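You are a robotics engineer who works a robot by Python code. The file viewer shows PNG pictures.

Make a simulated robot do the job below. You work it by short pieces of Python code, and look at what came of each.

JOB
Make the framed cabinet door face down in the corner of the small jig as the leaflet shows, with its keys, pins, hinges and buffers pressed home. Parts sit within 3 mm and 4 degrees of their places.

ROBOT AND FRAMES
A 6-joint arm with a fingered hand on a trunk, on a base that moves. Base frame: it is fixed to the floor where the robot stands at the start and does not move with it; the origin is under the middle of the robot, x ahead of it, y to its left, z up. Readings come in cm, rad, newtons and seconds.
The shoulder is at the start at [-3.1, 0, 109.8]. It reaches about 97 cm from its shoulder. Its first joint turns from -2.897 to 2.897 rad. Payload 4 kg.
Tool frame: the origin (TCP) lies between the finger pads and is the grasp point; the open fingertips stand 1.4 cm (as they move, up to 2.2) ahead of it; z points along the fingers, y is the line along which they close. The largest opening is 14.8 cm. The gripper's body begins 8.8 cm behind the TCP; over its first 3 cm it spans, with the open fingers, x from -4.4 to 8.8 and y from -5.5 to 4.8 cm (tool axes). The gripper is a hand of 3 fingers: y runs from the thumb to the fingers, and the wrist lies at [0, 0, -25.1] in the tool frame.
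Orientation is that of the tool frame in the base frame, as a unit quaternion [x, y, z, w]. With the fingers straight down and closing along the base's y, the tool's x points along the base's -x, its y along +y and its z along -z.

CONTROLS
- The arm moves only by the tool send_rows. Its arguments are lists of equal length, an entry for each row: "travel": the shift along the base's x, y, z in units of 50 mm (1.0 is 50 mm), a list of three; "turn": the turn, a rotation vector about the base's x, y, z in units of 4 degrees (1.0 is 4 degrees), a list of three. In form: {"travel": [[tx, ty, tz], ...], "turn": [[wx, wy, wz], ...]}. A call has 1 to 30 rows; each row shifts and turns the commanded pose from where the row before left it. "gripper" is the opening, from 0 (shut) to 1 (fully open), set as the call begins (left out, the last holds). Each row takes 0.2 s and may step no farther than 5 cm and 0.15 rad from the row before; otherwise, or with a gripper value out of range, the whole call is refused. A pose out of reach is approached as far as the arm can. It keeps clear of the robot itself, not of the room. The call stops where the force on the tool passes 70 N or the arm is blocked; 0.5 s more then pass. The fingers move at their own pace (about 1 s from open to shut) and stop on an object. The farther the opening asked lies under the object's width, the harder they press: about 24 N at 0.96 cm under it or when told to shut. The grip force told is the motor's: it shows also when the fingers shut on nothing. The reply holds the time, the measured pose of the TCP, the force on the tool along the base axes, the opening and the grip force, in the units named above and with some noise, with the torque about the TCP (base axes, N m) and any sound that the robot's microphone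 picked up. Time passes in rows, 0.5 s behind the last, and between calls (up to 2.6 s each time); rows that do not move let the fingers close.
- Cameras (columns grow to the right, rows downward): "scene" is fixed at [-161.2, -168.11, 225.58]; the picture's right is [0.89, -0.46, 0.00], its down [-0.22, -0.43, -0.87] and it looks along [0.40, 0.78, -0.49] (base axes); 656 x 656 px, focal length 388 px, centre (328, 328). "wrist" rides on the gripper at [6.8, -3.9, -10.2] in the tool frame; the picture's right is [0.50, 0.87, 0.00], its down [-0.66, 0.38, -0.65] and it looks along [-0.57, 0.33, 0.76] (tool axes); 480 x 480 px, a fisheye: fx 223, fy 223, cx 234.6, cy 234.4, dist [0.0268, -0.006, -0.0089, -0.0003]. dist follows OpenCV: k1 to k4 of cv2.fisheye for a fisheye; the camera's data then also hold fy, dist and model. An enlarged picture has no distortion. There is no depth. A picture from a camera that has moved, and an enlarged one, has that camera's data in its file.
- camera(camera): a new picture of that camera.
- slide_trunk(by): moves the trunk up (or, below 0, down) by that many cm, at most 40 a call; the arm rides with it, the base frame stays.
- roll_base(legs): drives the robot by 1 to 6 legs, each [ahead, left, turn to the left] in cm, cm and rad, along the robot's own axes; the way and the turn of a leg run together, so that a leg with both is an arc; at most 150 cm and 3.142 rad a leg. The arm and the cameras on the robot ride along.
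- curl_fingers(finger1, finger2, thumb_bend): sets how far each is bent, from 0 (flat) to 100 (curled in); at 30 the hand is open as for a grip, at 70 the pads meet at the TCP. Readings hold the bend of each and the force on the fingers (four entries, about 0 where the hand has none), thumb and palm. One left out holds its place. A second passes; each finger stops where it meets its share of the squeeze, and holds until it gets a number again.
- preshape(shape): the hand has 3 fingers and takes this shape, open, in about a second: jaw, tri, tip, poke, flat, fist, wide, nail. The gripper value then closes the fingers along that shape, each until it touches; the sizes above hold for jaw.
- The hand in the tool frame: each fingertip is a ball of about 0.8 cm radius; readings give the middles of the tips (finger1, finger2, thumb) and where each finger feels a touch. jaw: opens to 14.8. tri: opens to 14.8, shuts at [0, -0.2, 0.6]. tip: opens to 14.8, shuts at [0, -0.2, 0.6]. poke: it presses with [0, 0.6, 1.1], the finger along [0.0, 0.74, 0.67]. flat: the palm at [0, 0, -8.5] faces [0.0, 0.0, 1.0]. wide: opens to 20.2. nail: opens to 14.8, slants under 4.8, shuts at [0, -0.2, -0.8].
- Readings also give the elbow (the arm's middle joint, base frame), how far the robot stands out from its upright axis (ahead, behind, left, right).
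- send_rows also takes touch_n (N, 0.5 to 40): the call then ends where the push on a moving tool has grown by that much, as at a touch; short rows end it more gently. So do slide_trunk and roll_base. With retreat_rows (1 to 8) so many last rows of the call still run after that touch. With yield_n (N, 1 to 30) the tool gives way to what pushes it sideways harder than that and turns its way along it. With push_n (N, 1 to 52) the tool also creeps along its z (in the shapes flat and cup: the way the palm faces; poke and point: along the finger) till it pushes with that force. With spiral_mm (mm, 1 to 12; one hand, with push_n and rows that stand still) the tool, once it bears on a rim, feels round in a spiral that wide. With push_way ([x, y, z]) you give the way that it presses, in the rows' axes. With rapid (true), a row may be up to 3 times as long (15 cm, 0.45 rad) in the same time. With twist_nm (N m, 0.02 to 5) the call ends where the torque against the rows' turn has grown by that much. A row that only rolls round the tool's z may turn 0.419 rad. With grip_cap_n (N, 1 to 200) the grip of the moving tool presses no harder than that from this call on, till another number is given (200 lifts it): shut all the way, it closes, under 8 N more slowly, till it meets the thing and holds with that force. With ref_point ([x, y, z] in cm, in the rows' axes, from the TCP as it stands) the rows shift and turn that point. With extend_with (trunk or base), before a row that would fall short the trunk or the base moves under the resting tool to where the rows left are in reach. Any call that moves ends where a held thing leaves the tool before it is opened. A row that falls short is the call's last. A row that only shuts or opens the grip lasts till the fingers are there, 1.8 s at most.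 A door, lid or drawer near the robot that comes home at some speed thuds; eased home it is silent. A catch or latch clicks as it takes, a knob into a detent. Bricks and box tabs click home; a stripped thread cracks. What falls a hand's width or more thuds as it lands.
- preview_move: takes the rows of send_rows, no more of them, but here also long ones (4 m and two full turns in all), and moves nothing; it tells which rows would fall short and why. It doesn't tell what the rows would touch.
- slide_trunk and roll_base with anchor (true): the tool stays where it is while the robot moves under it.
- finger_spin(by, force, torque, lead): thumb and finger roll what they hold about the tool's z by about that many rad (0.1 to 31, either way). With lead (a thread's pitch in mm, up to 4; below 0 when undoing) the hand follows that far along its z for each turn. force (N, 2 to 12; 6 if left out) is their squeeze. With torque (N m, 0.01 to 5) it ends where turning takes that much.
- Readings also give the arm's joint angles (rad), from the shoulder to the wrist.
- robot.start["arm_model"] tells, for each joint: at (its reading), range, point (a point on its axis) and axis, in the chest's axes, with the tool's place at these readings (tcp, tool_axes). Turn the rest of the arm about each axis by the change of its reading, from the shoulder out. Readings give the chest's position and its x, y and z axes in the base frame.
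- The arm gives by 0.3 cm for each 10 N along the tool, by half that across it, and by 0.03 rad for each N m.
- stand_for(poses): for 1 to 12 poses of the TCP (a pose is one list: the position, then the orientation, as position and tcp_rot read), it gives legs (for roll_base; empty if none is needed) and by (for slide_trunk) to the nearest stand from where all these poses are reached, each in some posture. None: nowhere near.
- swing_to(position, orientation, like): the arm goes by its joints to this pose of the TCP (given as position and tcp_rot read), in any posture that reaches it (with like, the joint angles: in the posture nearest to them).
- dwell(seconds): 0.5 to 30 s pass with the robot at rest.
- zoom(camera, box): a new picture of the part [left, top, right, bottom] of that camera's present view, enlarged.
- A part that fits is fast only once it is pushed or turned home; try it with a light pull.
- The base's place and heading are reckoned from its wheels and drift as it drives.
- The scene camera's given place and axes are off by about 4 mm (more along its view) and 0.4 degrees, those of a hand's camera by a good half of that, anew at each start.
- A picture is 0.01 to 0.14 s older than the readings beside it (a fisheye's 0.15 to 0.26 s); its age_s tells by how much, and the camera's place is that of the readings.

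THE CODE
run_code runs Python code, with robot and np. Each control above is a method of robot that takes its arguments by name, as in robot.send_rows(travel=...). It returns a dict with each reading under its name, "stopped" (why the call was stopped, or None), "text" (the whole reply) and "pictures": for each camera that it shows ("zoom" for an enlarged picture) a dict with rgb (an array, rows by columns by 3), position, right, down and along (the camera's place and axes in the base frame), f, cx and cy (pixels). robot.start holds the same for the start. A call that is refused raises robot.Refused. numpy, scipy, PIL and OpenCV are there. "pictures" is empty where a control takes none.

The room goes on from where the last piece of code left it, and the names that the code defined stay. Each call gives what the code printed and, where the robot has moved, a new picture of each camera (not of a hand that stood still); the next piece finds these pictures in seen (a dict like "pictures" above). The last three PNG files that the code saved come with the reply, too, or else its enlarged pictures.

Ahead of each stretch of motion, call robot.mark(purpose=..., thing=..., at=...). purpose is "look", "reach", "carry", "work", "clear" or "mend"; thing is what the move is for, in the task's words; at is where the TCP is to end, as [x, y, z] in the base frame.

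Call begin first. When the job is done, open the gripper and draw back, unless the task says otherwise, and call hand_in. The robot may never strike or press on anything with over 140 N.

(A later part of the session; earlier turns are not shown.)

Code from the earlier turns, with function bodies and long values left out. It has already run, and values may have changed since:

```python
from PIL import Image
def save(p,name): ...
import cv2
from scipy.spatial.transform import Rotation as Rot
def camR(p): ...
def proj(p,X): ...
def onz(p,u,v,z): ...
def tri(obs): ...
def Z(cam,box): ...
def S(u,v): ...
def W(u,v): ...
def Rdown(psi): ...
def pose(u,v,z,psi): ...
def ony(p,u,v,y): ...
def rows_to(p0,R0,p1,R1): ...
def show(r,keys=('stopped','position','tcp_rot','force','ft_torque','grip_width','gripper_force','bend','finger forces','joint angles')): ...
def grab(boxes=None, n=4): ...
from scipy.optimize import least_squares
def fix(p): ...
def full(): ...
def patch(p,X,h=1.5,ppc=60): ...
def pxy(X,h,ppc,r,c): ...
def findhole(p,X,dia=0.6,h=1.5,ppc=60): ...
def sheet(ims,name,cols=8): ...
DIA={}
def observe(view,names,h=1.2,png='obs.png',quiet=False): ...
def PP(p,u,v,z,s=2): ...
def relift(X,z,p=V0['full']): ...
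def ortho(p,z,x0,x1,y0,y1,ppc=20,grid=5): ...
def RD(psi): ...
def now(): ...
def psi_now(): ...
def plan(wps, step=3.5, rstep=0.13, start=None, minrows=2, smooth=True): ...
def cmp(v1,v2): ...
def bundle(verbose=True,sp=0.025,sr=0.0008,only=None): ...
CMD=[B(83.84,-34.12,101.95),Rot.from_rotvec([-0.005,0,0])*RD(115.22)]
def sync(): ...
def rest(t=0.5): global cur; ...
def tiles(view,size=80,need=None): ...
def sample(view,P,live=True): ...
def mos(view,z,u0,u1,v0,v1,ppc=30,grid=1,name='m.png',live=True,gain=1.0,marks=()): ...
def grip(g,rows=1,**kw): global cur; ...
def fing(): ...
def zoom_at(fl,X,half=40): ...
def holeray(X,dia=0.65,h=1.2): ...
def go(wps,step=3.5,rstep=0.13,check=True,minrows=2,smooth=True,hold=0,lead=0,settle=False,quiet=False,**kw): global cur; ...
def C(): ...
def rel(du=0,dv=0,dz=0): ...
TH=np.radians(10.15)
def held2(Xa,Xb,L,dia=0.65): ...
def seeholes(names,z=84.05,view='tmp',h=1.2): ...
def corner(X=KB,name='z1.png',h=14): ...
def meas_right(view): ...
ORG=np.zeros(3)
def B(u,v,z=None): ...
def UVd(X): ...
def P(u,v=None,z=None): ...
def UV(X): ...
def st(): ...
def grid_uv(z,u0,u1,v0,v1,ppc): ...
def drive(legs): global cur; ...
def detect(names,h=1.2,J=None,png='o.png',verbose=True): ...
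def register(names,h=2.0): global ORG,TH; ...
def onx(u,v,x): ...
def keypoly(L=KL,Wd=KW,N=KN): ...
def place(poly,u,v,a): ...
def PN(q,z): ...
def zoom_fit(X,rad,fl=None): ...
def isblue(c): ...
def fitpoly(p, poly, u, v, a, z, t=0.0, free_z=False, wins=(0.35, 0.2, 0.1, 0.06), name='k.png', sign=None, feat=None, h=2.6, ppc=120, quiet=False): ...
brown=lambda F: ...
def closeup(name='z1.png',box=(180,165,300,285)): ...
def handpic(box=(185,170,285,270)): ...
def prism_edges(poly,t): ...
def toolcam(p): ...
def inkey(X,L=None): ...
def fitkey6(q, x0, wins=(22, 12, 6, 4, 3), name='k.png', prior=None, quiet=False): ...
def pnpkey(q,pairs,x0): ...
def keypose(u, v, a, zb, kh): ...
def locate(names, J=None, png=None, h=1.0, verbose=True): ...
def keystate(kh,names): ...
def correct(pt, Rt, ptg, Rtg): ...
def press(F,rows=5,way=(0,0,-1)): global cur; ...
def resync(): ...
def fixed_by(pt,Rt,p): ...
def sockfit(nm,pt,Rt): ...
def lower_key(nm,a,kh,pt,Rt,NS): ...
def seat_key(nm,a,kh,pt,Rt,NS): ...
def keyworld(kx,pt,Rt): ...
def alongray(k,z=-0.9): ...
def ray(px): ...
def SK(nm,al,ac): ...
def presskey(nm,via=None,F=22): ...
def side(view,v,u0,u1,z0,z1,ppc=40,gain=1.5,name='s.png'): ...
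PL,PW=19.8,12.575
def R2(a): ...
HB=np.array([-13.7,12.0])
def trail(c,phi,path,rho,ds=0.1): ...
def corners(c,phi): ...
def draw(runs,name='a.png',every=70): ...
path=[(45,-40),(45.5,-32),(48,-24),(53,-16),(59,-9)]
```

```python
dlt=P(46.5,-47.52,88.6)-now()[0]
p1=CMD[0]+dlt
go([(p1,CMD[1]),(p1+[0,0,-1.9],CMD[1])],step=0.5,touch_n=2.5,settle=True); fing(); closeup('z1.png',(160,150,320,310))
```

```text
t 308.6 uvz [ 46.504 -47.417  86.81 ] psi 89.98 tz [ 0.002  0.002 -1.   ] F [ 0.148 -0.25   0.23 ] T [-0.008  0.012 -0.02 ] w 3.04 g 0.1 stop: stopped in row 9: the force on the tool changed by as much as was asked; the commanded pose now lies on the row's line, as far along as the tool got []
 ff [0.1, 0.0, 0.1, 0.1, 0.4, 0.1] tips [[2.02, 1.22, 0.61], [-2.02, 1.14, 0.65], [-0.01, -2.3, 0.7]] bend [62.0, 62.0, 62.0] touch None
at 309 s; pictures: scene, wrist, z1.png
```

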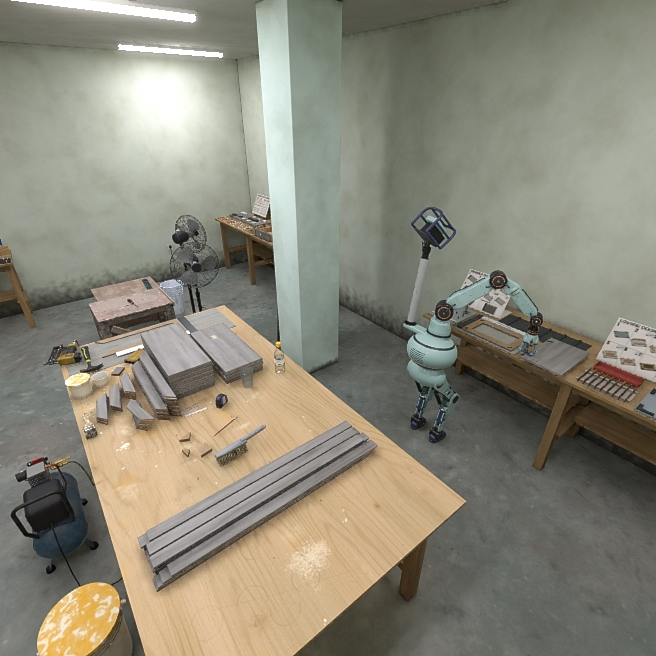

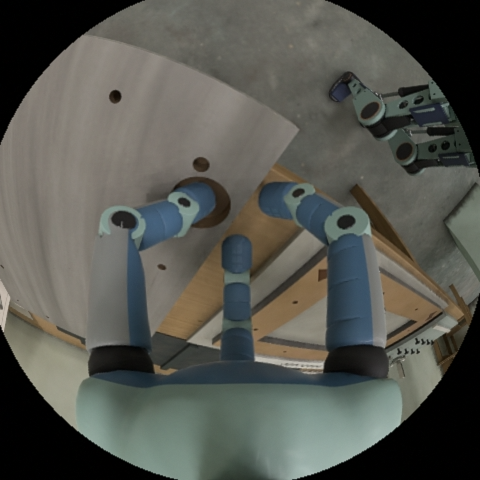

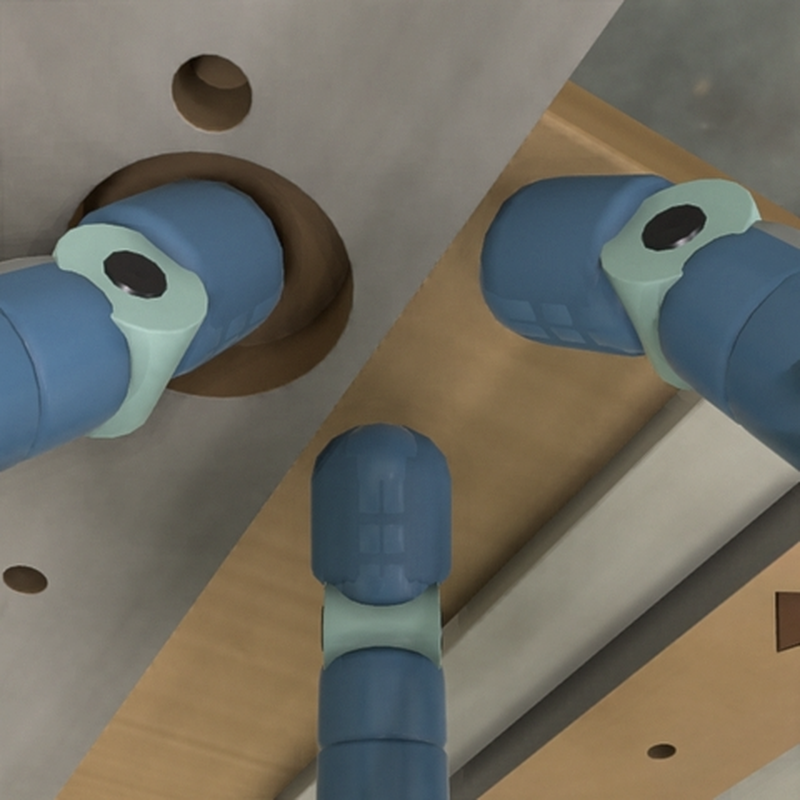

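```python
grip(0.0,rows=6,grip_cap_n=18); rest(); st(); fing(); closeup('z1.png',(160,150,320,310))
```

```text
t 310.8 uvz [ 46.554 -47.365  86.77 ] psi 89.98 tz [ 0.002  0.002 -1.   ] F [-0.262 -0.045  0.65 ] T [0.004 0.02  0.03 ] w 0.59 g 17.4 stop: None []
 ff [0.0, 0.0, 0.0, 0.0, 15.9, 0.1] tips [[0.46, 0.3, 0.44], [-0.5, 0.35, 0.36], [-0.01, -1.23, 0.5]] bend [71.0, 71.0, 67.0]
t 311.3 uvz [ 46.554 -47.365  86.77 ] psi 89.98 tz [ 0.002  0.002 -1.   ] F [-0.268  0.038 -0.06 ] T [ 0.008 -0.012  0.01 ] w 0.59 g 18.0 stop: None []
 ff [0.0, 0.0, 0.0, 0.1, 16.0, 0.0] tips [[0.46, 0.3, 0.44], [-0.5, 0.35, 0.36], [-0.01, -1.23, 0.5]] bend [71.0, 71.0, 67.0] touch [None, None, [-0.03, -0.67, 0.48]]
at 311 s; pictures: scene, wrist, z1.png
```

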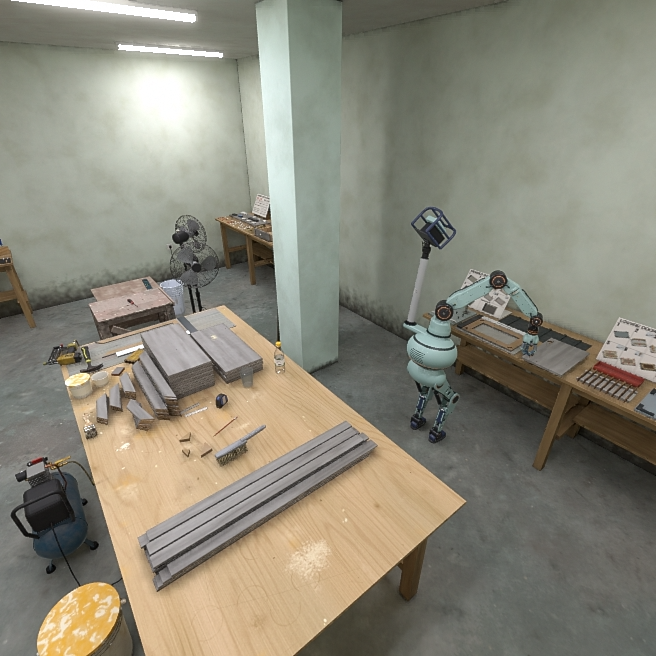

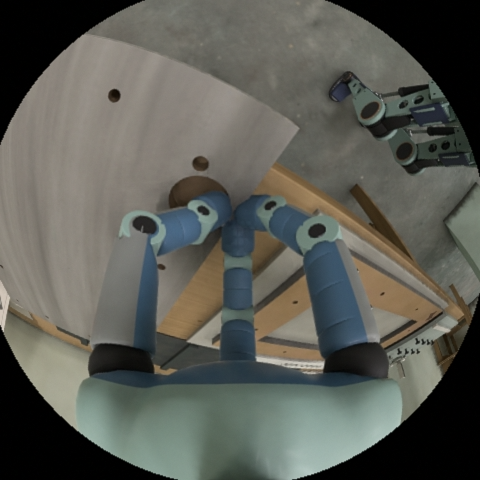

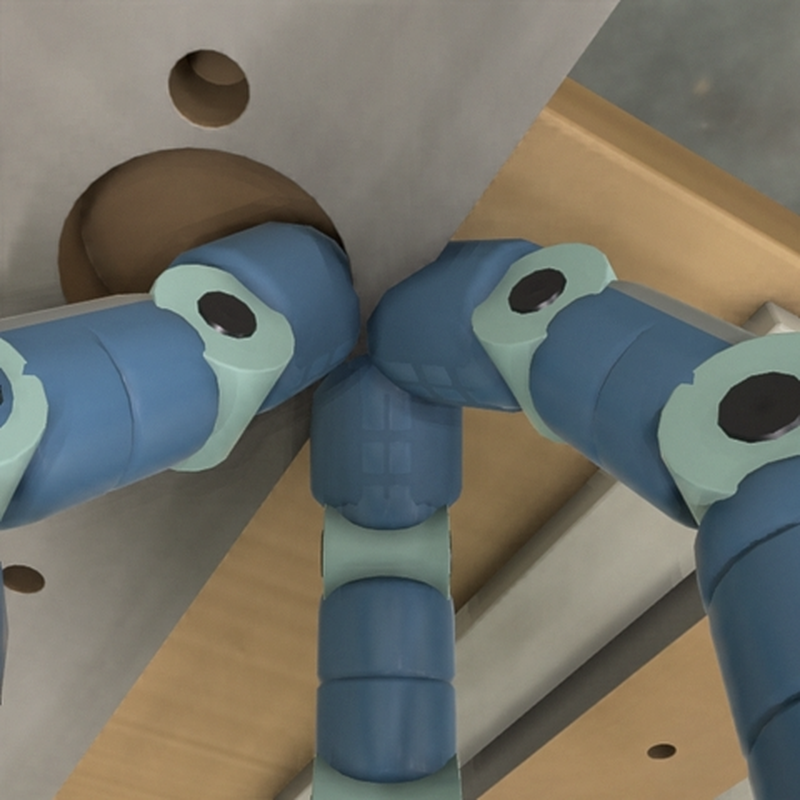

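```python
cur=robot.curl_fingers(finger2=33); print(cur['text'][:200]); rest(); st(); fing()
mos('V31',86.53,40,60,-56,-38,ppc=45,gain=1.2,name='m.png');
```

```text
time_s: 312.4
position: [54.29, -38.25, 86.86]
tcp_rot: [-0.089, 0.996, 0.001, 0.002]
force: [1.6, -1.1, -0.8]
mean force: [0.4, -0.8, -0.01]
ft_torque: [0.03, -0.03, 0.09]
grip_width: 0.15
gripper_fo
t 312.9 uvz [ 46.512 -47.428  86.85 ] psi 90.09 tz [ 0.004  0.002 -1.   ] F [ 1.464 -2.608 -0.13 ] T [ 0.014 -0.033  0.05 ] w 0.14 g 12.9 stop: None []
 ff [12.1, 0.1, 0.0, 0.1, 13.2, 0.0] tips [[-0.6, 0.48, -0.02], [-4.14, 2.38, 1.29], [-0.01, -1.07, 0.37]] bend [75.0, 47.0, 68.0] touch [[-0.61, 0.07, 0.58], None, [-0.01, -0.37, 0.47]]
at 313 s; pictures: scene, wrist, m.png
```

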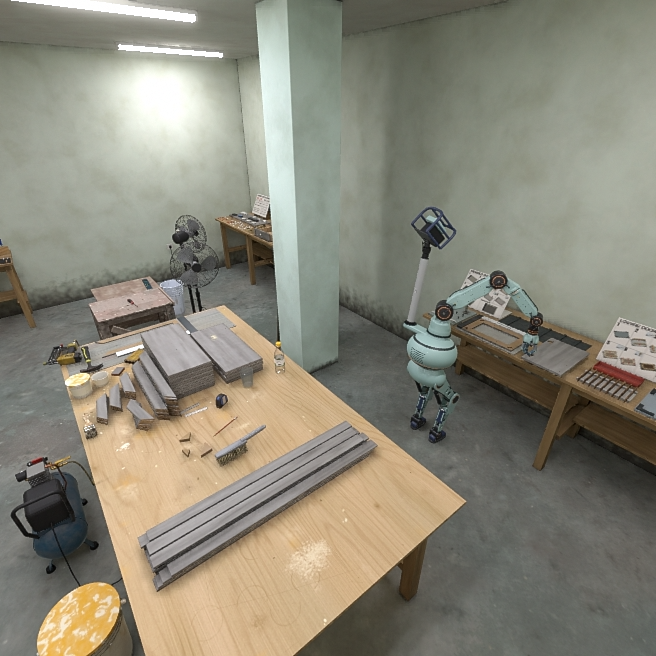

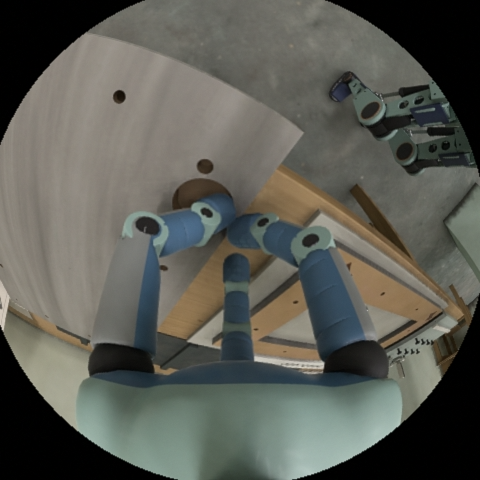

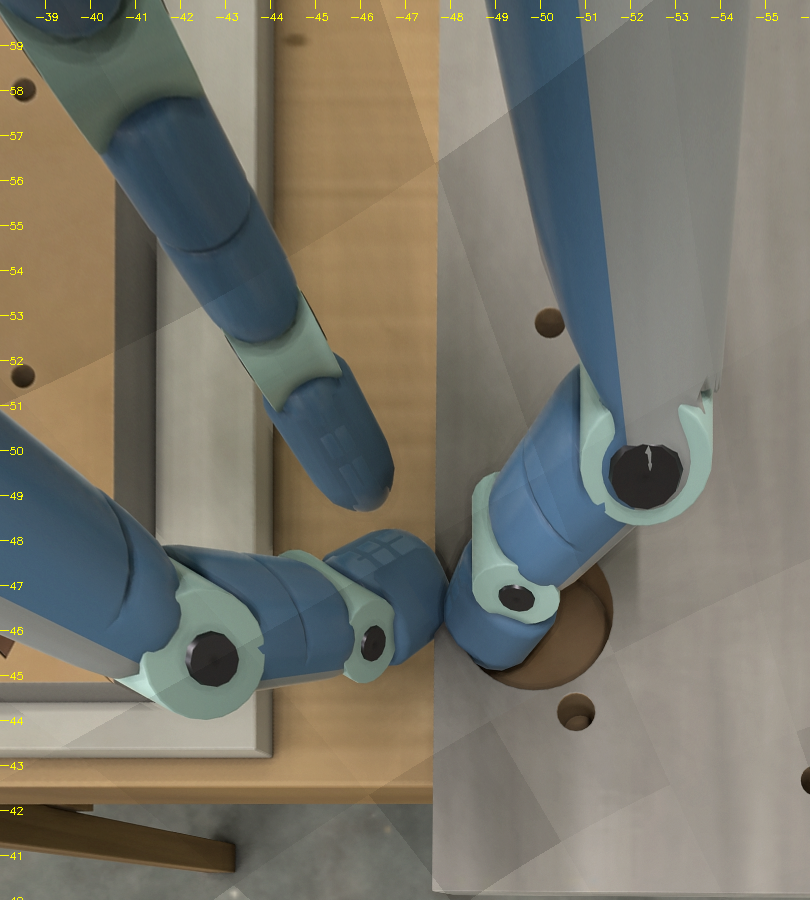

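```python
print(cur['text']); closeup('z1.png',(170,170,310,310))
print(robot.start.keys())
```

```text
time_s: 312.9
position: [54.3, -38.26, 86.85]
tcp_rot: [-0.089, 0.996, 0.001, 0.002]
force: [2.7, -2.0, 0.1]
mean force: [1.9, -2.31, -0.13]
ft_torque: [0.02, -0.03, 0.05]
grip_width: 0.14
gripper_force: 12.9
shape: fingers
bend: [75.0, 47.0, 68.0]
finger forces: [12.1, 0.1, 0.0, 0.1, 13.2, 0.0]
fingertips: [[-0.6, 0.48, -0.02], [-4.14, 2.38, 1.29], [-0.01, -1.07, 0.37]]
touch: [[-0.61, 0.07, 0.58], -, [-0.01, -0.37, 0.47]]
joint angles: [0.984, 0.681, 0.0, 1.607, 0.19, 0.775, -2.681]
elbow: [37.63, -17.18, 133.76]
trunk travel left (down, up): [-25.0, 6.7]
robot x, y, heading: [18.11, 1.22, 0.184]
stands out: [34.7, 29.3, 35.5, 51.8]
chest position: [12.46, 0.45, 110.33]
chest axes: [[0.9716, 0.1794, -0.1543], [-0.1816, 0.9834, 0.0003], [0.1518, 0.0278, 0.988]]
dict_keys(['stopped', 'text', 'time_s', 'position', 'tcp_rot', 'force', 'ft_torque', 'grip_width', 'gripper_force', 'shape', 'bend', 'finger forces', 'fingertips', 'joint angles', 'elbow', 'trunk travel left (down, up)', 'robot x, y, heading', 'stands out', 'chest position', 'chest axes', 'pictures', 'arm_model'])
at 313 s; pictures: z1.png
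```

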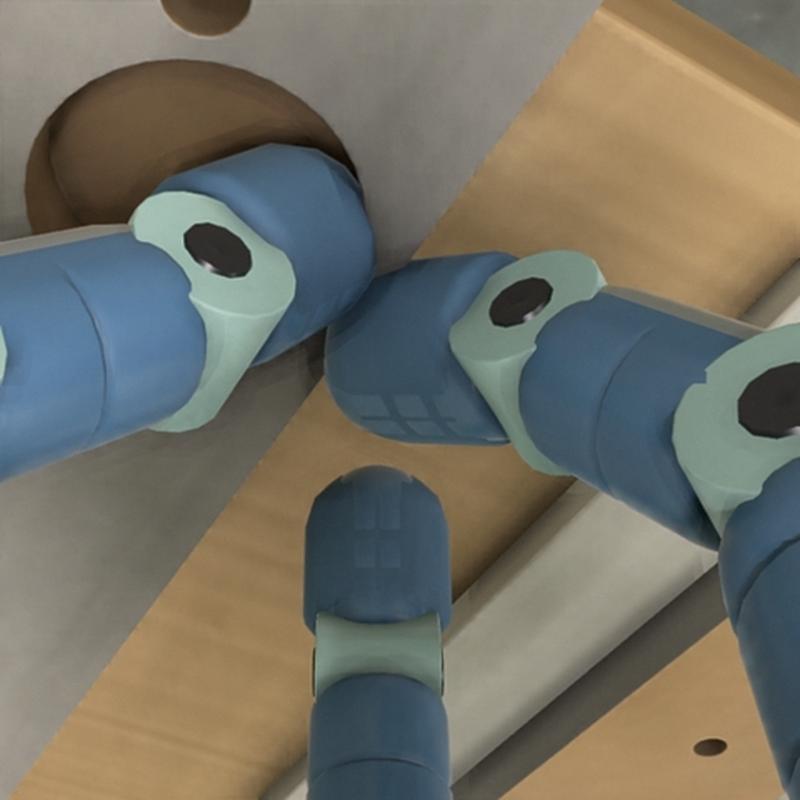

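```python
robot.mark(purpose='mend',thing='panel',at=list(map(float,P(46.5,-48.25,86.65))))
cur=robot.curl_fingers(finger1=62,finger2=62); st(); fing()
go([(CMD[0]+P(46.45,-48.2,86.75)-now()[0],CMD[1])],step=0.3,touch_n=3,settle=True); fing(); closeup('z1.png',(170,170,310,310))
```

```text
t 314.2 uvz [ 46.457 -47.398  86.86 ] psi 89.98 tz [ 0.002  0.002 -1.   ] F [ 0.732 -1.99  -0.15 ] T [-0.01   0.002  0.01 ] w 1.74 g 0.9 stop: None []
 ff [0.0, 0.0, 0.0, 0.1, 1.6, 0.0] tips [[1.47, 1.79, 0.73], [-2.15, 1.23, 0.71], [0.05, -1.12, 0.45]] bend [62.0, 61.0, 67.0] touch [None, None, [0.02, -0.44, 0.43]]
t 316.6 uvz [ 46.439 -48.238  86.7  ] psi 89.98 tz [ 0.004  0.002 -1.   ] F [-0.102  0.282  0.4  ] T [0. 0. 0.] w 1.44 g 0.0 stop: stopped in row 5: the force on the tool changed by as much as was asked; the commanded pose now lies on the row's line, as far along as the tool got []
 ff [0.0, 0.0, 0.1, 0.1, 0.1, 0.1] tips [[1.69, 1.38, 0.65], [-2.08, 1.23, 0.71], [0.03, -1.05, 0.38]] bend [62.0, 61.0, 68.0] touch None
at 317 s; pictures: scene, wrist, z1.png
```

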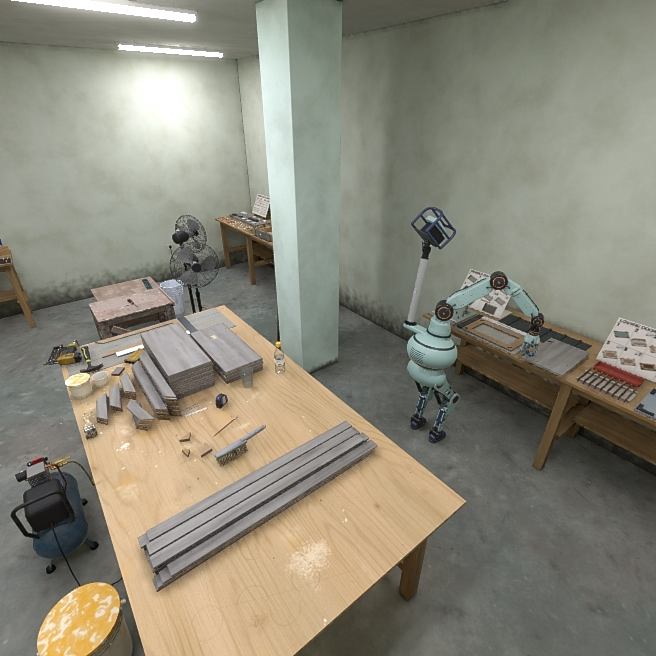

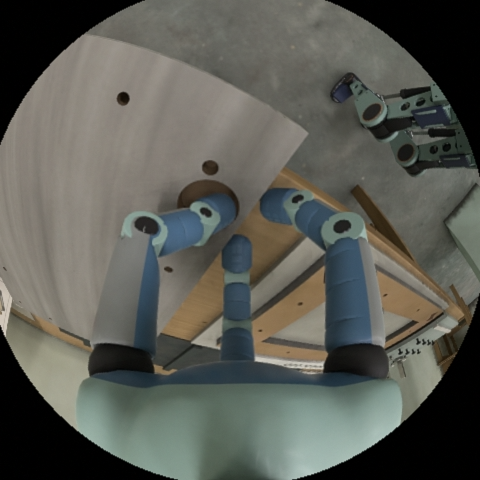

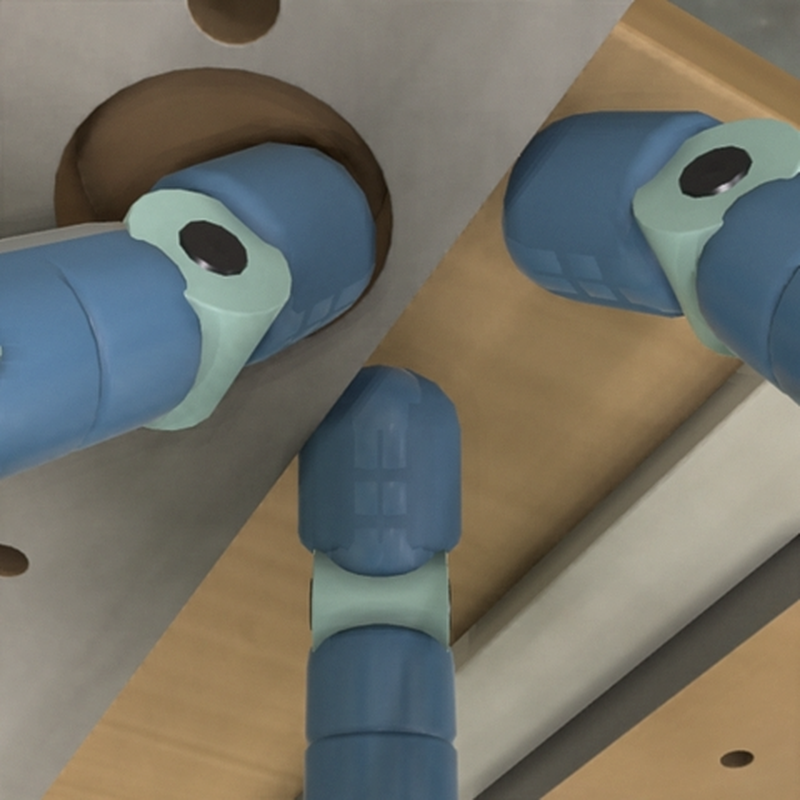

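```python
go([rel(0,0,-0.22)],step=0.11,touch_n=2,quiet=True); st()
cur=robot.curl_fingers(thumb_bend=80); rest(); st(); fing(); closeup('z1.png',(170,170,310,310))
```

```text
t 317.8 uvz [ 46.466 -48.202  86.68 ] psi 89.98 tz [ 0.002  0.002 -1.   ] F [-0.366 -0.341  0.8  ] T [-0.027 -0.036  0.   ] w 1.41 g 0.3 stop: stopped in row 2: the force on the tool changed by as much as was asked; the commanded pose now lies on the row's line, as far along as the tool got []
t 319.4 uvz [ 46.584 -48.051  86.71 ] psi 89.98 tz [ 0.004  0.004 -1.   ] F [1.767 0.964 0.79 ] T [ 0.026 -0.025  0.05 ] w 1.02 g 13.1 stop: None []
 ff [6.5, 7.8, 0.0, 0.1, 12.6, 0.1] tips [[1.9, 1.21, 0.6], [-1.95, 1.19, 0.72], [0.01, -0.31, 0.23]] bend [62.0, 61.0, 69.0] touch [[1.92, 0.68, 0.58], [-2.01, 0.71, 0.71], [-0.06, 0.19, 0.17]]
at 319 s; pictures: scene, wrist, z1.png
```

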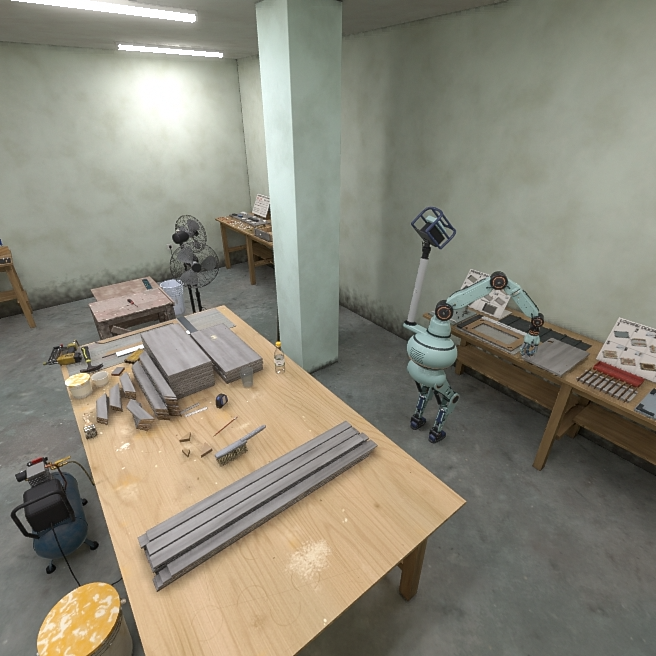

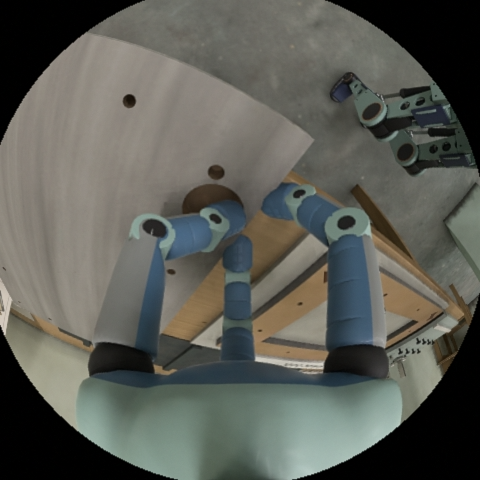

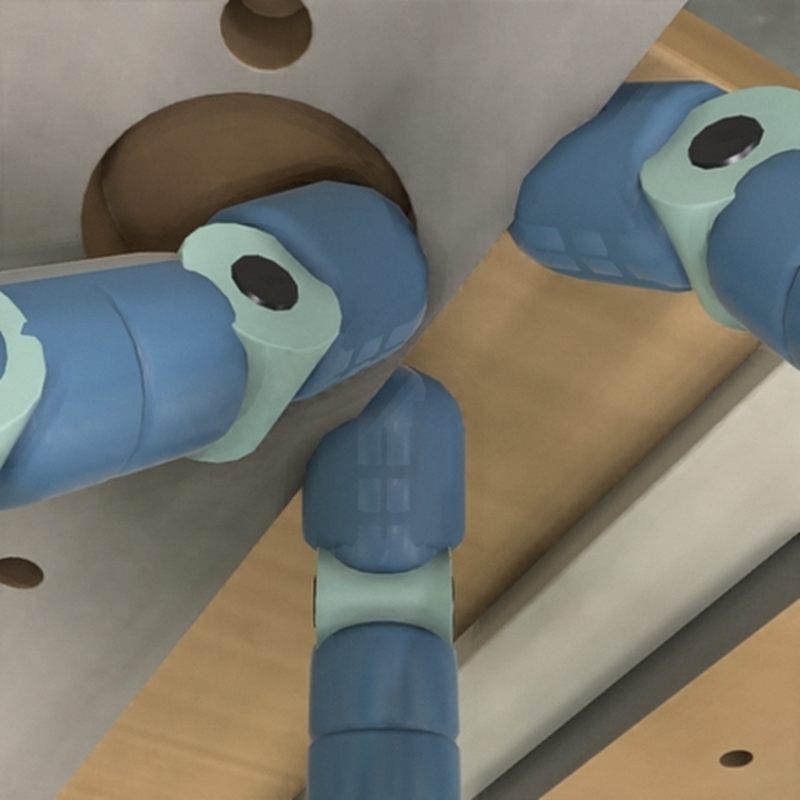

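```python
cur=robot.curl_fingers(thumb_bend=66); fing()
go([rel(0.05,0.1,-0.25)],step=0.13,hold=1,quiet=True); st(); fing()
cur=robot.curl_fingers(thumb_bend=80); rest(); st(); fing(); closeup('z1.png',(170,170,310,310))
```

```text
ff [1.3, 0.9, 0.1, 0.0, 0.0, 0.0] tips [[2.11, 0.97, 0.6], [-2.08, 1.07, 0.52], [-0.1, -1.08, 0.21]] bend [62.0, 62.0, 66.0] touch [[2.13, 0.4, 0.61], [-2.01, 0.41, 0.47], None]
t 321.9 uvz [ 46.553 -48.167  86.4  ] psi 89.98 tz [ 0.004  0.002 -1.   ] F [ 0.359 -3.111 -0.2  ] T [-0.002 -0.01  -0.01 ] w 1.28 g 1.0 stop: stopped in row 5: the held thing left the tool; the commanded pose is now the measured one []
 ff [0.1, 0.1, 0.0, 0.1, 2.1, 0.0] tips [[1.89, 1.17, 0.52], [-1.86, 1.16, 0.6], [-0.02, -0.68, 0.09]] bend [62.0, 62.0, 67.0] touch [None, None, [0.04, -0.11, 0.09]]
t 323.6 uvz [ 46.459 -47.957  86.67 ] psi 89.98 tz [ 0.004  0.004 -1.   ] F [2.028 1.233 0.41 ] T [ 0.082  0.006 -0.02 ] w 1.11 g 10.1 stop: None []
 ff [5.4, 5.6, 0.0, 0.0, 9.3, 0.0] tips [[2.0, 1.13, 0.58], [-2.01, 1.07, 0.62], [0.0, -0.48, 0.16]] bend [62.0, 62.0, 69.0] touch [[2.01, 0.53, 0.65], [-2.01, 0.52, 0.62], [0.0, 0.1, 0.21]]
at 324 s; pictures: scene, wrist, z1.png
```

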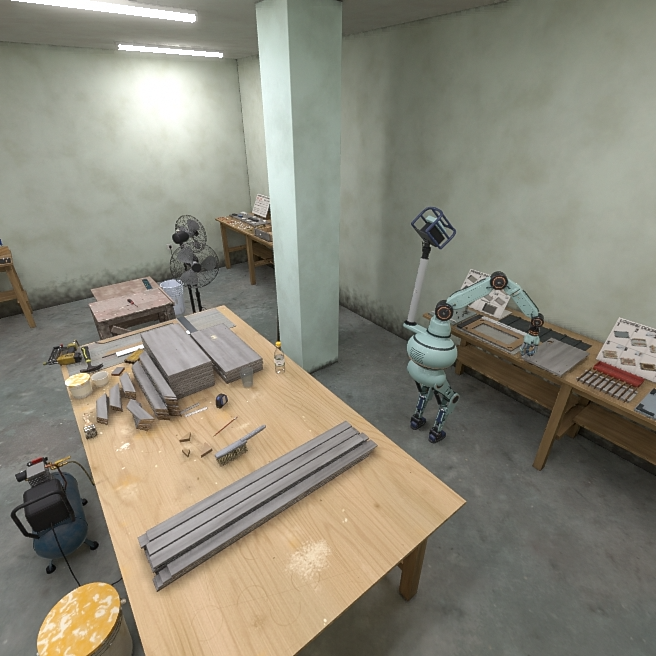

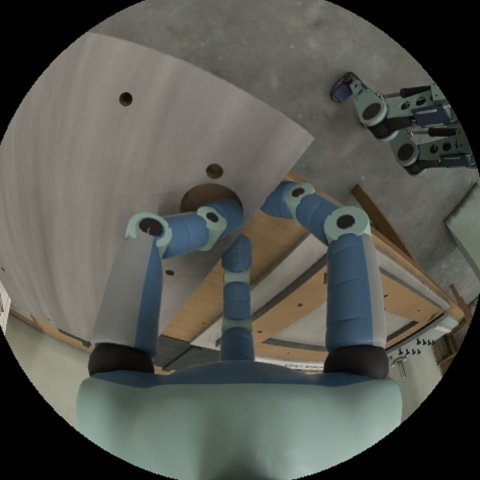

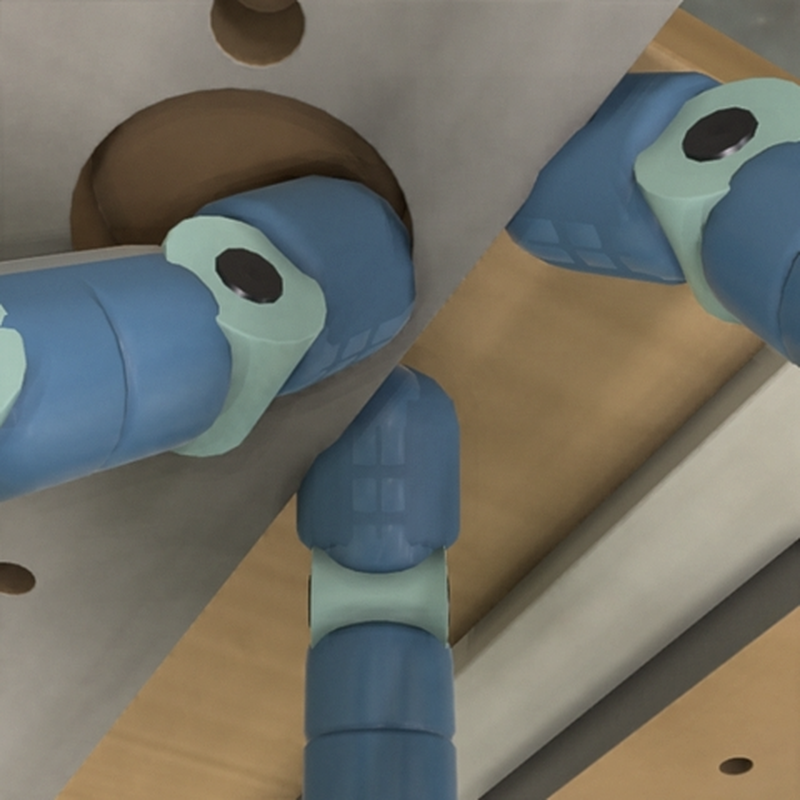

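```python
PH=dict(p1=(17.25,4),p2=(17.25,-4),p3=(7,-10.05),p4=(-7,-10.05),p5=(-17.25,-4),p6=(-17.25,4),p7=(-7,10.05),p8=(7,10.05),b1=(17.22,-10.42),b2=(-17.22,-10.42),d1=(-15.75,9.4),d2=(-11.25,9.4),d3=(11.25,9.4),d4=(15.75,9.4))
for n in ('d1','d2','d3','d4'): DIA[n]=0.85
DIA['b1']=DIA['b2']=0.54
PAN=[np.array([60.0,-60.2,86.53]),Rot.identity()]   # centre of top face and turn, in jig axes
def panJ(): return {n:tuple(PAN[0]+PAN[1].apply([x,y,0])) for n,(x,y) in PH.items()}
def panelpose(h=1.2,names=None,verbose=True,flat=False):
    J=panJ(); d=detect(names or list(J),h,J,'o.png',False); ns=list(d)
    if len(ns)<3: print('too few',ns); return
    o=UVf(d[ns[0]]['o']); D=np.array([UVf(d[n]['X'])-o for n in ns]); D/=np.linalg.norm(D,axis=1,keepdims=True); X=np.array([list(PH[n])+[0] for n in ns])
    def res(y):
        c=Rot.from_rotvec(y[3:]).apply(PAN[1].apply(X))+PAN[0]+y[:3]-o; ds=np.linalg.norm(c,axis=1,keepdims=True)
        return np.r_[((c/ds-D)*np.sqrt(ds*15)/0.02).ravel(),y[3:5]/(0.003 if flat else 0.05)]
    s=least_squares(res,np.zeros(6),loss='soft_l1',f_scale=2); y=s.x
    PAN[0]=PAN[0]+y[:3]; PAN[1]=Rot.from_rotvec(y[3:])*PAN[1]; ex=PAN[1].apply([1,0,0])
    if verbose:
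        print('panel on',ns,'centre',PAN[0].round(2),'yaw %.2f'%np.degrees(np.arctan2(ex[1],ex[0])),'normal',PAN[1].apply([0,0,1]).round(4),'res %.3f'%(np.abs(s.fun[:-2]).max()*0.02))
        print(' underside corners',[(PAN[0]+PAN[1].apply([a*PL,b*PW,-1.5])).round(2).tolist() for a,b in((-1,1),(1,1),(1,-1),(-1,-1))])
        p,R=now(); print(' tips in panel',[PAN[1].inv().apply(UVf(p+R.apply(t))-PAN[0]).round(2).tolist() for t in cur['fingertips']])
    return d
def UVf(X): return Rot.from_rotvec([0,0,-TH]).apply(np.array(X,float)-ORG)
panelpose()
```

```text
panel on ['p3', 'p6', 'p7', 'd1'] centre [ 59.92 -60.18  86.49] yaw -0.21 normal [-0.    -0.002  1.   ] res 0.003
 underside corners [[40.16, -47.53, 85.01], [79.76, -47.67, 85.01], [79.67, -72.82, 84.97], [40.07, -72.68, 84.97]]
 tips in panel [[-15.5, 13.3, -0.42], [-11.49, 13.25, -0.45], [-13.5, 11.69, 0.0]]
at 324 s; pictures: o.png
```

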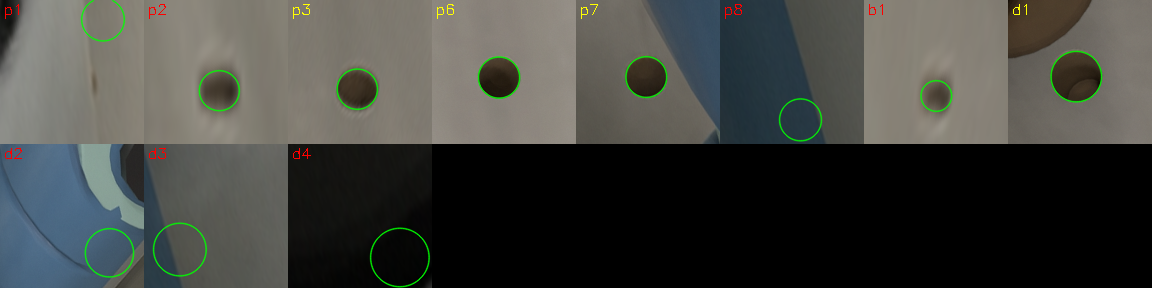

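```python
from scipy.optimize import minimize_scalar
HB=np.array([-13.5,12.15])
def clip_rect(poly,u0,u1,v0,v1):
    a=cv2.intersectConvexConvex(poly.astype(np.float32),np.array([[u0,v0],[u1,v0],[u1,v1],[u0,v1]],np.float32))
    return a[1].reshape(-1,2) if a[0]>1e-3 else np.zeros((0,2))
def sim(c,phi,path,m,ds=0.5):
    c=np.array(c,float); out=[]
    for tg in path:
        tg=np.array(tg,float)
        while True:
            h=c+R2(phi)@HB; d=tg-h; n=np.linalg.norm(d)
            if n<1e-3: break
            d*=min(1,ds/n); poly=corners(c,phi); pts=np.vstack([clip_rect(poly,48,72,-53.3,-51.3),clip_rect(poly,48,72,-69.1,-67.1)])
            N=None
            if len(pts)>=3:
                Q=np.vstack([pts,h]); k=np.r_[np.ones(len(pts)),0.05]; A=np.c_[np.ones(len(Q)),Q-c]; act=np.ones(len(Q),bool)
                for it in range(12):
                    x=np.linalg.lstsq((A*(k*act)[:,None]).T@A,[1,0,0],rcond=None)[0]; N=k*act*(A@x)
                    if (N[:-1]>=-1e-9).all(): break
                    act[np.argmin(N[:-1])]=False
                if np.abs(A.T@N-[1,0,0]).max()>1e-3: N=None
                else: NH=N[-1]; N=N[:-1]
            if N is None:
                pts=clip_rect(poly,46.4,71.56,-37.45,2.1); N=np.ones(len(pts))/len(pts); NH=-1
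            r=pts-h; f=lambda w:(N*np.hypot(d[0]-w*r[:,1],d[1]+w*r[:,0])).sum()+m*w
            w=minimize_scalar(f,bounds=(-0.05,0.05),method='bounded').x; phi+=w; c=h+d-R2(phi)@HB; out.append((c.copy(),phi,NH))
    return out
def show(out,every=10):
    for c,phi,NH in out[::every]+[out[-1]]:
        n=R2(phi)@[0,1]; uf=c[0]+(PW-n[1]*(-33.5-c[1]))/max(n[0],1e-3)
        print('H',(c+R2(phi)@HB).round(1),'C',c.round(1),'%.0f'%np.degrees(phi),'NH %.2f'%NH,'edge@fence %.1f'%uf,'tail',corners(c,phi)[2].round(1),'far',corners(c,phi)[1].round(1))
path=[(46,-42),(47,-35),(50,-27),(55,-18),(61,-10),(64,-7)]
for m in (0,4):
    print(m); out=sim((59.92,-60.18),0,path,m); show(out)
draw([([(c,p) for c,p,_ in out],(0,0,255))],every=14)
```

```text
0
H [ 46.4 -47.5] C [ 59.7 -59.9] -1 NH 0.01 edge@fence -905.7 tail [ 79.3 -72.7] far [ 79.7 -47.6]
H [ 46.  -42.5] C [ 57.6 -56.5] -8 NH 0.01 edge@fence -12.0 tail [ 75.3 -71.9] far [ 79. -47.]
H [ 46.6 -38. ] C [ 56.2 -53.4] -16 NH 0.02 edge@fence 32.3 tail [ 71.8 -71. ] far [ 78.7 -46.8]
H [ 47.5 -33.6] C [ 55.1 -50.1] -23 NH 0.08 edge@fence 48.4 tail [ 68.3 -69.5] far [ 78.3 -46.4]
H [ 49.3 -28.9] C [ 54.5 -46.3] -31 NH 0.22 edge@fence 57.7 tail [ 65.  -67.3] far [ 78.  -45.8]
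H [ 51.2 -24.8] C [ 54.6 -42.7] -37 NH 0.32 edge@fence 63.3 tail [ 62.7 -64.7] far [ 77.9 -44.7]
H [ 53.6 -20.4] C [ 55.2 -38.5] -43 NH 0.41 edge@fence 68.2 tail [ 61.  -61.3] far [ 78.2 -42.9]
H [ 56.2 -16.4] C [ 56.2 -34.6] -48 NH 0.47 edge@fence 72.2 tail [ 60.1 -57.7] far [ 78.8 -40.9]
H [ 59.2 -12.4] C [ 57.4 -30.5] -54 NH -1.00 edge@fence 75.2 tail [ 59.  -53.9] far [ 79.3 -39. ]
H [62.4 -8.6] C [ 58.9 -26.4] -59 NH -1.00 edge@fence 77.8 tail [ 58.3 -49.9] far [ 79.9 -36.9]
H [64. -7.] C [ 59.8 -24.7] -61 NH -1.00 edge@fence 79.0 tail [ 58.3 -48.1] far [ 80.3 -36. ]
4
H [ 46.4 -47.5] C [ 59.7 -59.9] -1 NH 0.01 edge@fence -759.2 tail [ 79.3 -72.8] far [ 79.7 -47.7]
H [ 46.  -42.5] C [ 57.2 -56.9] -10 NH 0.01 edge@fence -2.4 tail [ 74.5 -72.7] far [ 78.9 -47.9]
H [ 46.6 -38. ] C [ 55.5 -53.9] -19 NH 0.02 edge@fence 34.5 tail [ 70.2 -72.1] far [ 78.2 -48.3]
H [ 47.5 -33.6] C [ 54.  -50.6] -27 NH 0.06 edge@fence 48.3 tail [ 65.9 -70.8] far [ 77.4 -48.4]
H [ 49.3 -28.9] C [ 53.1 -46.7] -36 NH 0.20 edge@fence 56.4 tail [ 61.8 -68.5] far [ 76.5 -48.1]
H [ 51.2 -24.8] C [ 52.8 -42.9] -43 NH 0.31 edge@fence 61.2 tail [ 58.7 -65.6] far [ 75.9 -47.2]
H [ 53.6 -20.4] C [ 53.1 -38.6] -50 NH 0.41 edge@fence 65.2 tail [ 56.3 -61.8] far [ 75.5 -45.6]
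H [ 56.2 -16.4] C [ 53.9 -34.4] -55 NH 0.48 edge@fence 68.6 tail [ 54.8 -57.9] far [ 75.5 -43.5]
H [ 59.2 -12.4] C [ 54.5 -30. ] -63 NH -1.00 edge@fence 70.5 tail [ 52.4 -53.3] far [ 74.7 -41.9]
H [62.4 -8.6] C [ 55.4 -25.3] -71 NH -1.00 edge@fence 71.5 tail [ 50.  -48.2] far [ 73.7 -39.9]
H [64. -7.] C [ 56.1 -23.4] -74 NH -1.00 edge@fence 72.1 tail [ 49.5 -45.9] far [ 73.7 -38.9]
at 324 s; pictures: a.png
```

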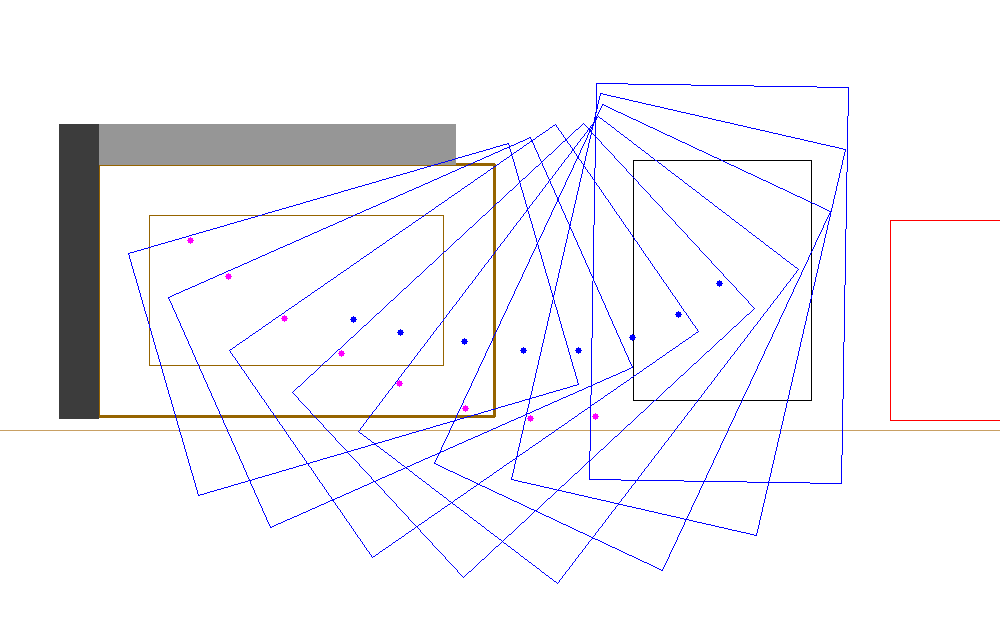

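```python
robot.mark(purpose='carry',thing='panel',at=list(map(float,P(64,-7,85.8))))
off=CMD[0]-now()[0]; print(UVd(off))
W=[(P(46.0,-46,86.52)+off,RD(85)),(P(45.7,-42.5,86.52)+off,RD(76)),(P(46.0,-39,86.52)+off,RD(68))]
go(W,step=0.6,touch_n=12,settle=True); fing()
c0=UVf(now()[0]); ph=np.radians(-18); PAN[0]=np.r_[c0[:2]-R2(ph)@HB,86.5]; PAN[1]=Rot.from_rotvec([0,0,ph])
panelpose(h=1.6,names=['p6','d1','p7','p5','p4']);
```

```text
[ 0.095 -0.21  -0.27 ]
t 328.3 uvz [ 46.1   -39.381  86.4  ] psi 68.17 tz [ 0.001 -0.002 -1.   ] F [ 1.658 -2.947  1.64 ] T [ 0.049 -0.009  0.15 ] w 1.15 g 9.0 stop: None []
 ff [0.0, 6.9, 0.0, 0.1, 11.8, 0.1] tips [[2.01, 1.2, 0.61], [-2.01, 1.31, 0.58], [0.0, -0.48, 0.16]] bend [62.0, 61.0, 69.0] touch [None, [-2.12, 0.8, 0.71], [0.24, 0.05, 0.39]]
panel on ['p6', 'd1', 'p7'] centre [ 55.92 -54.75  86.61] yaw -16.47 normal [0.001 0.007 1.   ] res 0.000
 underside corners [[40.5, -37.09, 85.0], [78.47, -48.31, 85.05], [71.34, -72.43, 85.21], [33.37, -61.2, 85.17]]
 tips in panel [[-15.66, 13.34, -0.72], [-11.65, 13.07, -0.69], [-13.82, 11.48, -0.28]]
at 328 s; pictures: scene, wrist, o.png
```

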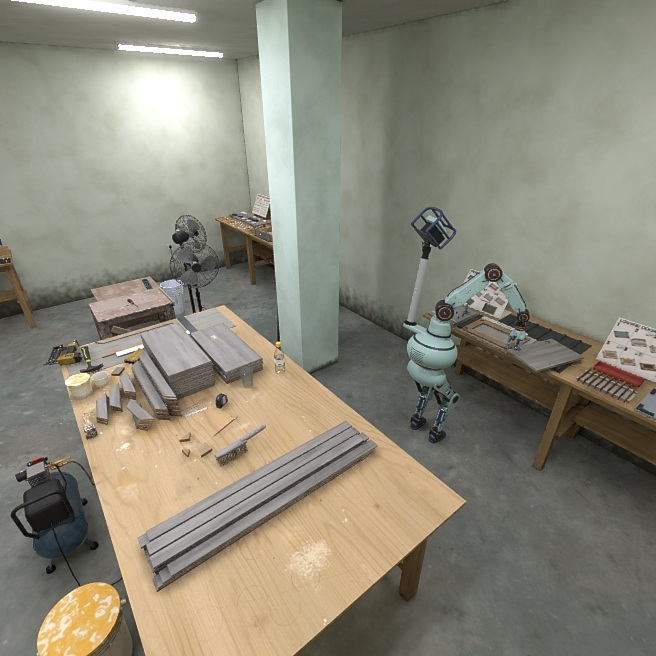

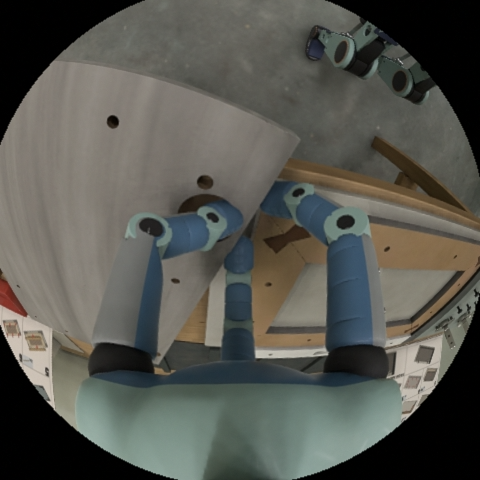

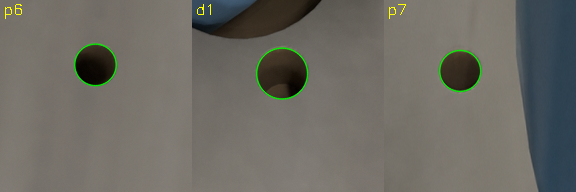

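```python
c=PAN[0][:2].copy(); ph=np.radians(-16.47)
for path in ([(46.3,-34),(48.2,-27.5),(52,-20),(57,-13),(62,-7.5)],[(46,-34),(47.5,-27.5),(51,-20),(56,-13),(62,-7.5)]):
  for m in (2,5):
    print(path,m); out=sim(c,ph,path,m); show(out)
```

```text
[(46.3, -34), (48.2, -27.5), (52, -20), (57, -13), (62, -7.5)] 2
H [ 46.4 -38.8] C [ 55.7 -54.4] -17 NH 0.02 edge@fence 30.8 tail [ 70.9 -72.2] far [ 78.3 -48.2]
H [ 46.3 -34. ] C [ 53.8 -50.6] -24 NH 0.07 edge@fence 46.2 tail [ 66.8 -70. ] far [ 76.9 -47. ]
H [ 47.7 -29.2] C [ 52.8 -46.6] -32 NH 0.21 edge@fence 55.5 tail [ 63.  -67.7] far [ 76.3 -46.3]
H [ 49.6 -24.8] C [ 52.6 -42.7] -39 NH 0.32 edge@fence 61.1 tail [ 60.2 -64.9] far [ 75.9 -45.2]
H [ 51.8 -20.4] C [ 52.9 -38.5] -45 NH 0.41 edge@fence 65.7 tail [ 58.1 -61.4] far [ 75.8 -43.5]
H [ 54.6 -16.3] C [ 53.8 -34.5] -50 NH 0.47 edge@fence 69.3 tail [ 56.8 -57.8] far [ 76.1 -41.7]
H [ 57.3 -12.6] C [ 54.6 -30.6] -57 NH -1.00 edge@fence 71.6 tail [ 55. -54.] far [ 76.  -40.2]
H [60.7 -8.9] C [ 55.4 -26.3] -65 NH -1.00 edge@fence 72.7 tail [ 52.5 -49.6] far [ 75.2 -38.9]
H [62.  -7.5] C [ 56.  -24.7] -67 NH -1.00 edge@fence 73.4 tail [ 52.1 -47.8] far [ 75.3 -38. ]
[(46.3, -34), (48.2, -27.5), (52, -20), (57, -13), (62, -7.5)] 5
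H [ 46.4 -38.8] C [ 55.7 -54.4] -17 NH 0.02 edge@fence 31.0 tail [ 70.8 -72.3] far [ 78.3 -48.3]
H [ 46.3 -34. ] C [ 53.3 -50.7] -25 NH 0.06 edge@fence 46.2 tail [ 65.9 -70.5] far [ 76.6 -47.8]
H [ 47.7 -29.2] C [ 52.1 -46.8] -34 NH 0.20 edge@fence 54.8 tail [ 61.4 -68.3] far [ 75.5 -47.5]
H [ 49.6 -24.8] C [ 51.5 -42.9] -42 NH 0.31 edge@fence 59.9 tail [ 57.9 -65.5] far [ 74.7 -46.7]
H [ 51.8 -20.4] C [ 51.5 -38.5] -49 NH 0.40 edge@fence 63.8 tail [ 55.  -61.7] far [ 74.  -45.2]
H [ 54.6 -16.3] C [ 52.3 -34.4] -55 NH 0.48 edge@fence 67.0 tail [ 53.2 -57.8] far [ 73.9 -43.5]
H [ 57.3 -12.6] C [ 52.9 -30.2] -62 NH -1.00 edge@fence 68.9 tail [ 51.1 -53.6] far [ 73.3 -41.9]
H [60.7 -8.9] C [ 53.9 -25.8] -70 NH -1.00 edge@fence 70.2 tail [ 49.  -48.7] far [ 72.6 -40. ]
H [62.  -7.5] C [ 54.4 -24. ] -73 NH -1.00 edge@fence 70.5 tail [ 48.3 -46.6] far [ 72.3 -39.2]
[(46, -34), (47.5, -27.5), (51, -20), (56, -13), (62, -7.5)] 2
H [ 46.4 -38.8] C [ 55.7 -54.4] -17 NH 0.02 edge@fence 30.8 tail [ 70.9 -72.2] far [ 78.3 -48.2]
H [ 46. -34.] C [ 53.6 -50.5] -23 NH 0.07 edge@fence 45.9 tail [ 66.8 -69.9] far [ 76.8 -46.7]
H [ 47.1 -29.1] C [ 52.5 -46.5] -31 NH 0.21 edge@fence 55.3 tail [ 63.1 -67.4] far [ 75.9 -45.8]
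H [ 48.8 -24.8] C [ 52.1 -42.6] -37 NH 0.32 edge@fence 60.9 tail [ 60.3 -64.6] far [ 75.5 -44.6]
H [ 50.9 -20.3] C [ 52.3 -38.4] -43 NH 0.41 edge@fence 65.5 tail [ 58.1 -61.1] far [ 75.4 -42.8]
H [ 53.6 -16.3] C [ 53.3 -34.5] -49 NH 0.47 edge@fence 69.0 tail [ 56.7 -57.7] far [ 75.7 -41.2]
H [ 56.4 -12.7] C [ 54.  -30.7] -55 NH -1.00 edge@fence 71.2 tail [ 54.9 -54.1] far [ 75.6 -39.9]
H [60.1 -9.3] C [ 54.9 -26.7] -65 NH -1.00 edge@fence 72.1 tail [ 52.1 -50. ] far [ 74.8 -39.2]
H [62.  -7.5] C [ 55.7 -24.5] -68 NH -1.00 edge@fence 72.8 tail [ 51.3 -47.6] far [ 74.7 -38.3]
[(46, -34), (47.5, -27.5), (51, -20), (56, -13), (62, -7.5)] 5
H [ 46.4 -38.8] C [ 55.7 -54.4] -17 NH 0.02 edge@fence 30.9 tail [ 70.8 -72.3] far [ 78.3 -48.3]
H [ 46. -34.] C [ 53.2 -50.7] -25 NH 0.07 edge@fence 45.9 tail [ 65.9 -70.4] far [ 76.4 -47.6]
H [ 47.1 -29.1] C [ 51.7 -46.7] -33 NH 0.21 edge@fence 54.5 tail [ 61.3 -68.1] far [ 75.2 -47.1]
H [ 48.8 -24.8] C [ 51.1 -42.8] -41 NH 0.31 edge@fence 59.5 tail [ 57.8 -65.3] far [ 74.3 -46.2]
H [ 50.9 -20.3] C [ 50.9 -38.4] -48 NH 0.41 edge@fence 63.5 tail [ 54.9 -61.5] far [ 73.6 -44.6]
H [ 53.6 -16.3] C [ 51.7 -34.4] -54 NH 0.48 edge@fence 66.5 tail [ 53.1 -57.8] far [ 73.4 -43.1]
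H [ 56.4 -12.7] C [ 52.3 -30.4] -61 NH -1.00 edge@fence 68.4 tail [ 50.8 -53.8] far [ 72.8 -41.6]
H [60.1 -9.3] C [ 53.4 -26.2] -70 NH -1.00 edge@fence 69.5 tail [ 48.5 -49.1] far [ 72.1 -40.3]
H [62.  -7.5] C [ 54.2 -23.9] -73 NH -1.00 edge@fence 70.2 tail [ 47.9 -46.5] far [ 72.  -39.3]
at 328 s; pictures: none, as the robot has not moved
```

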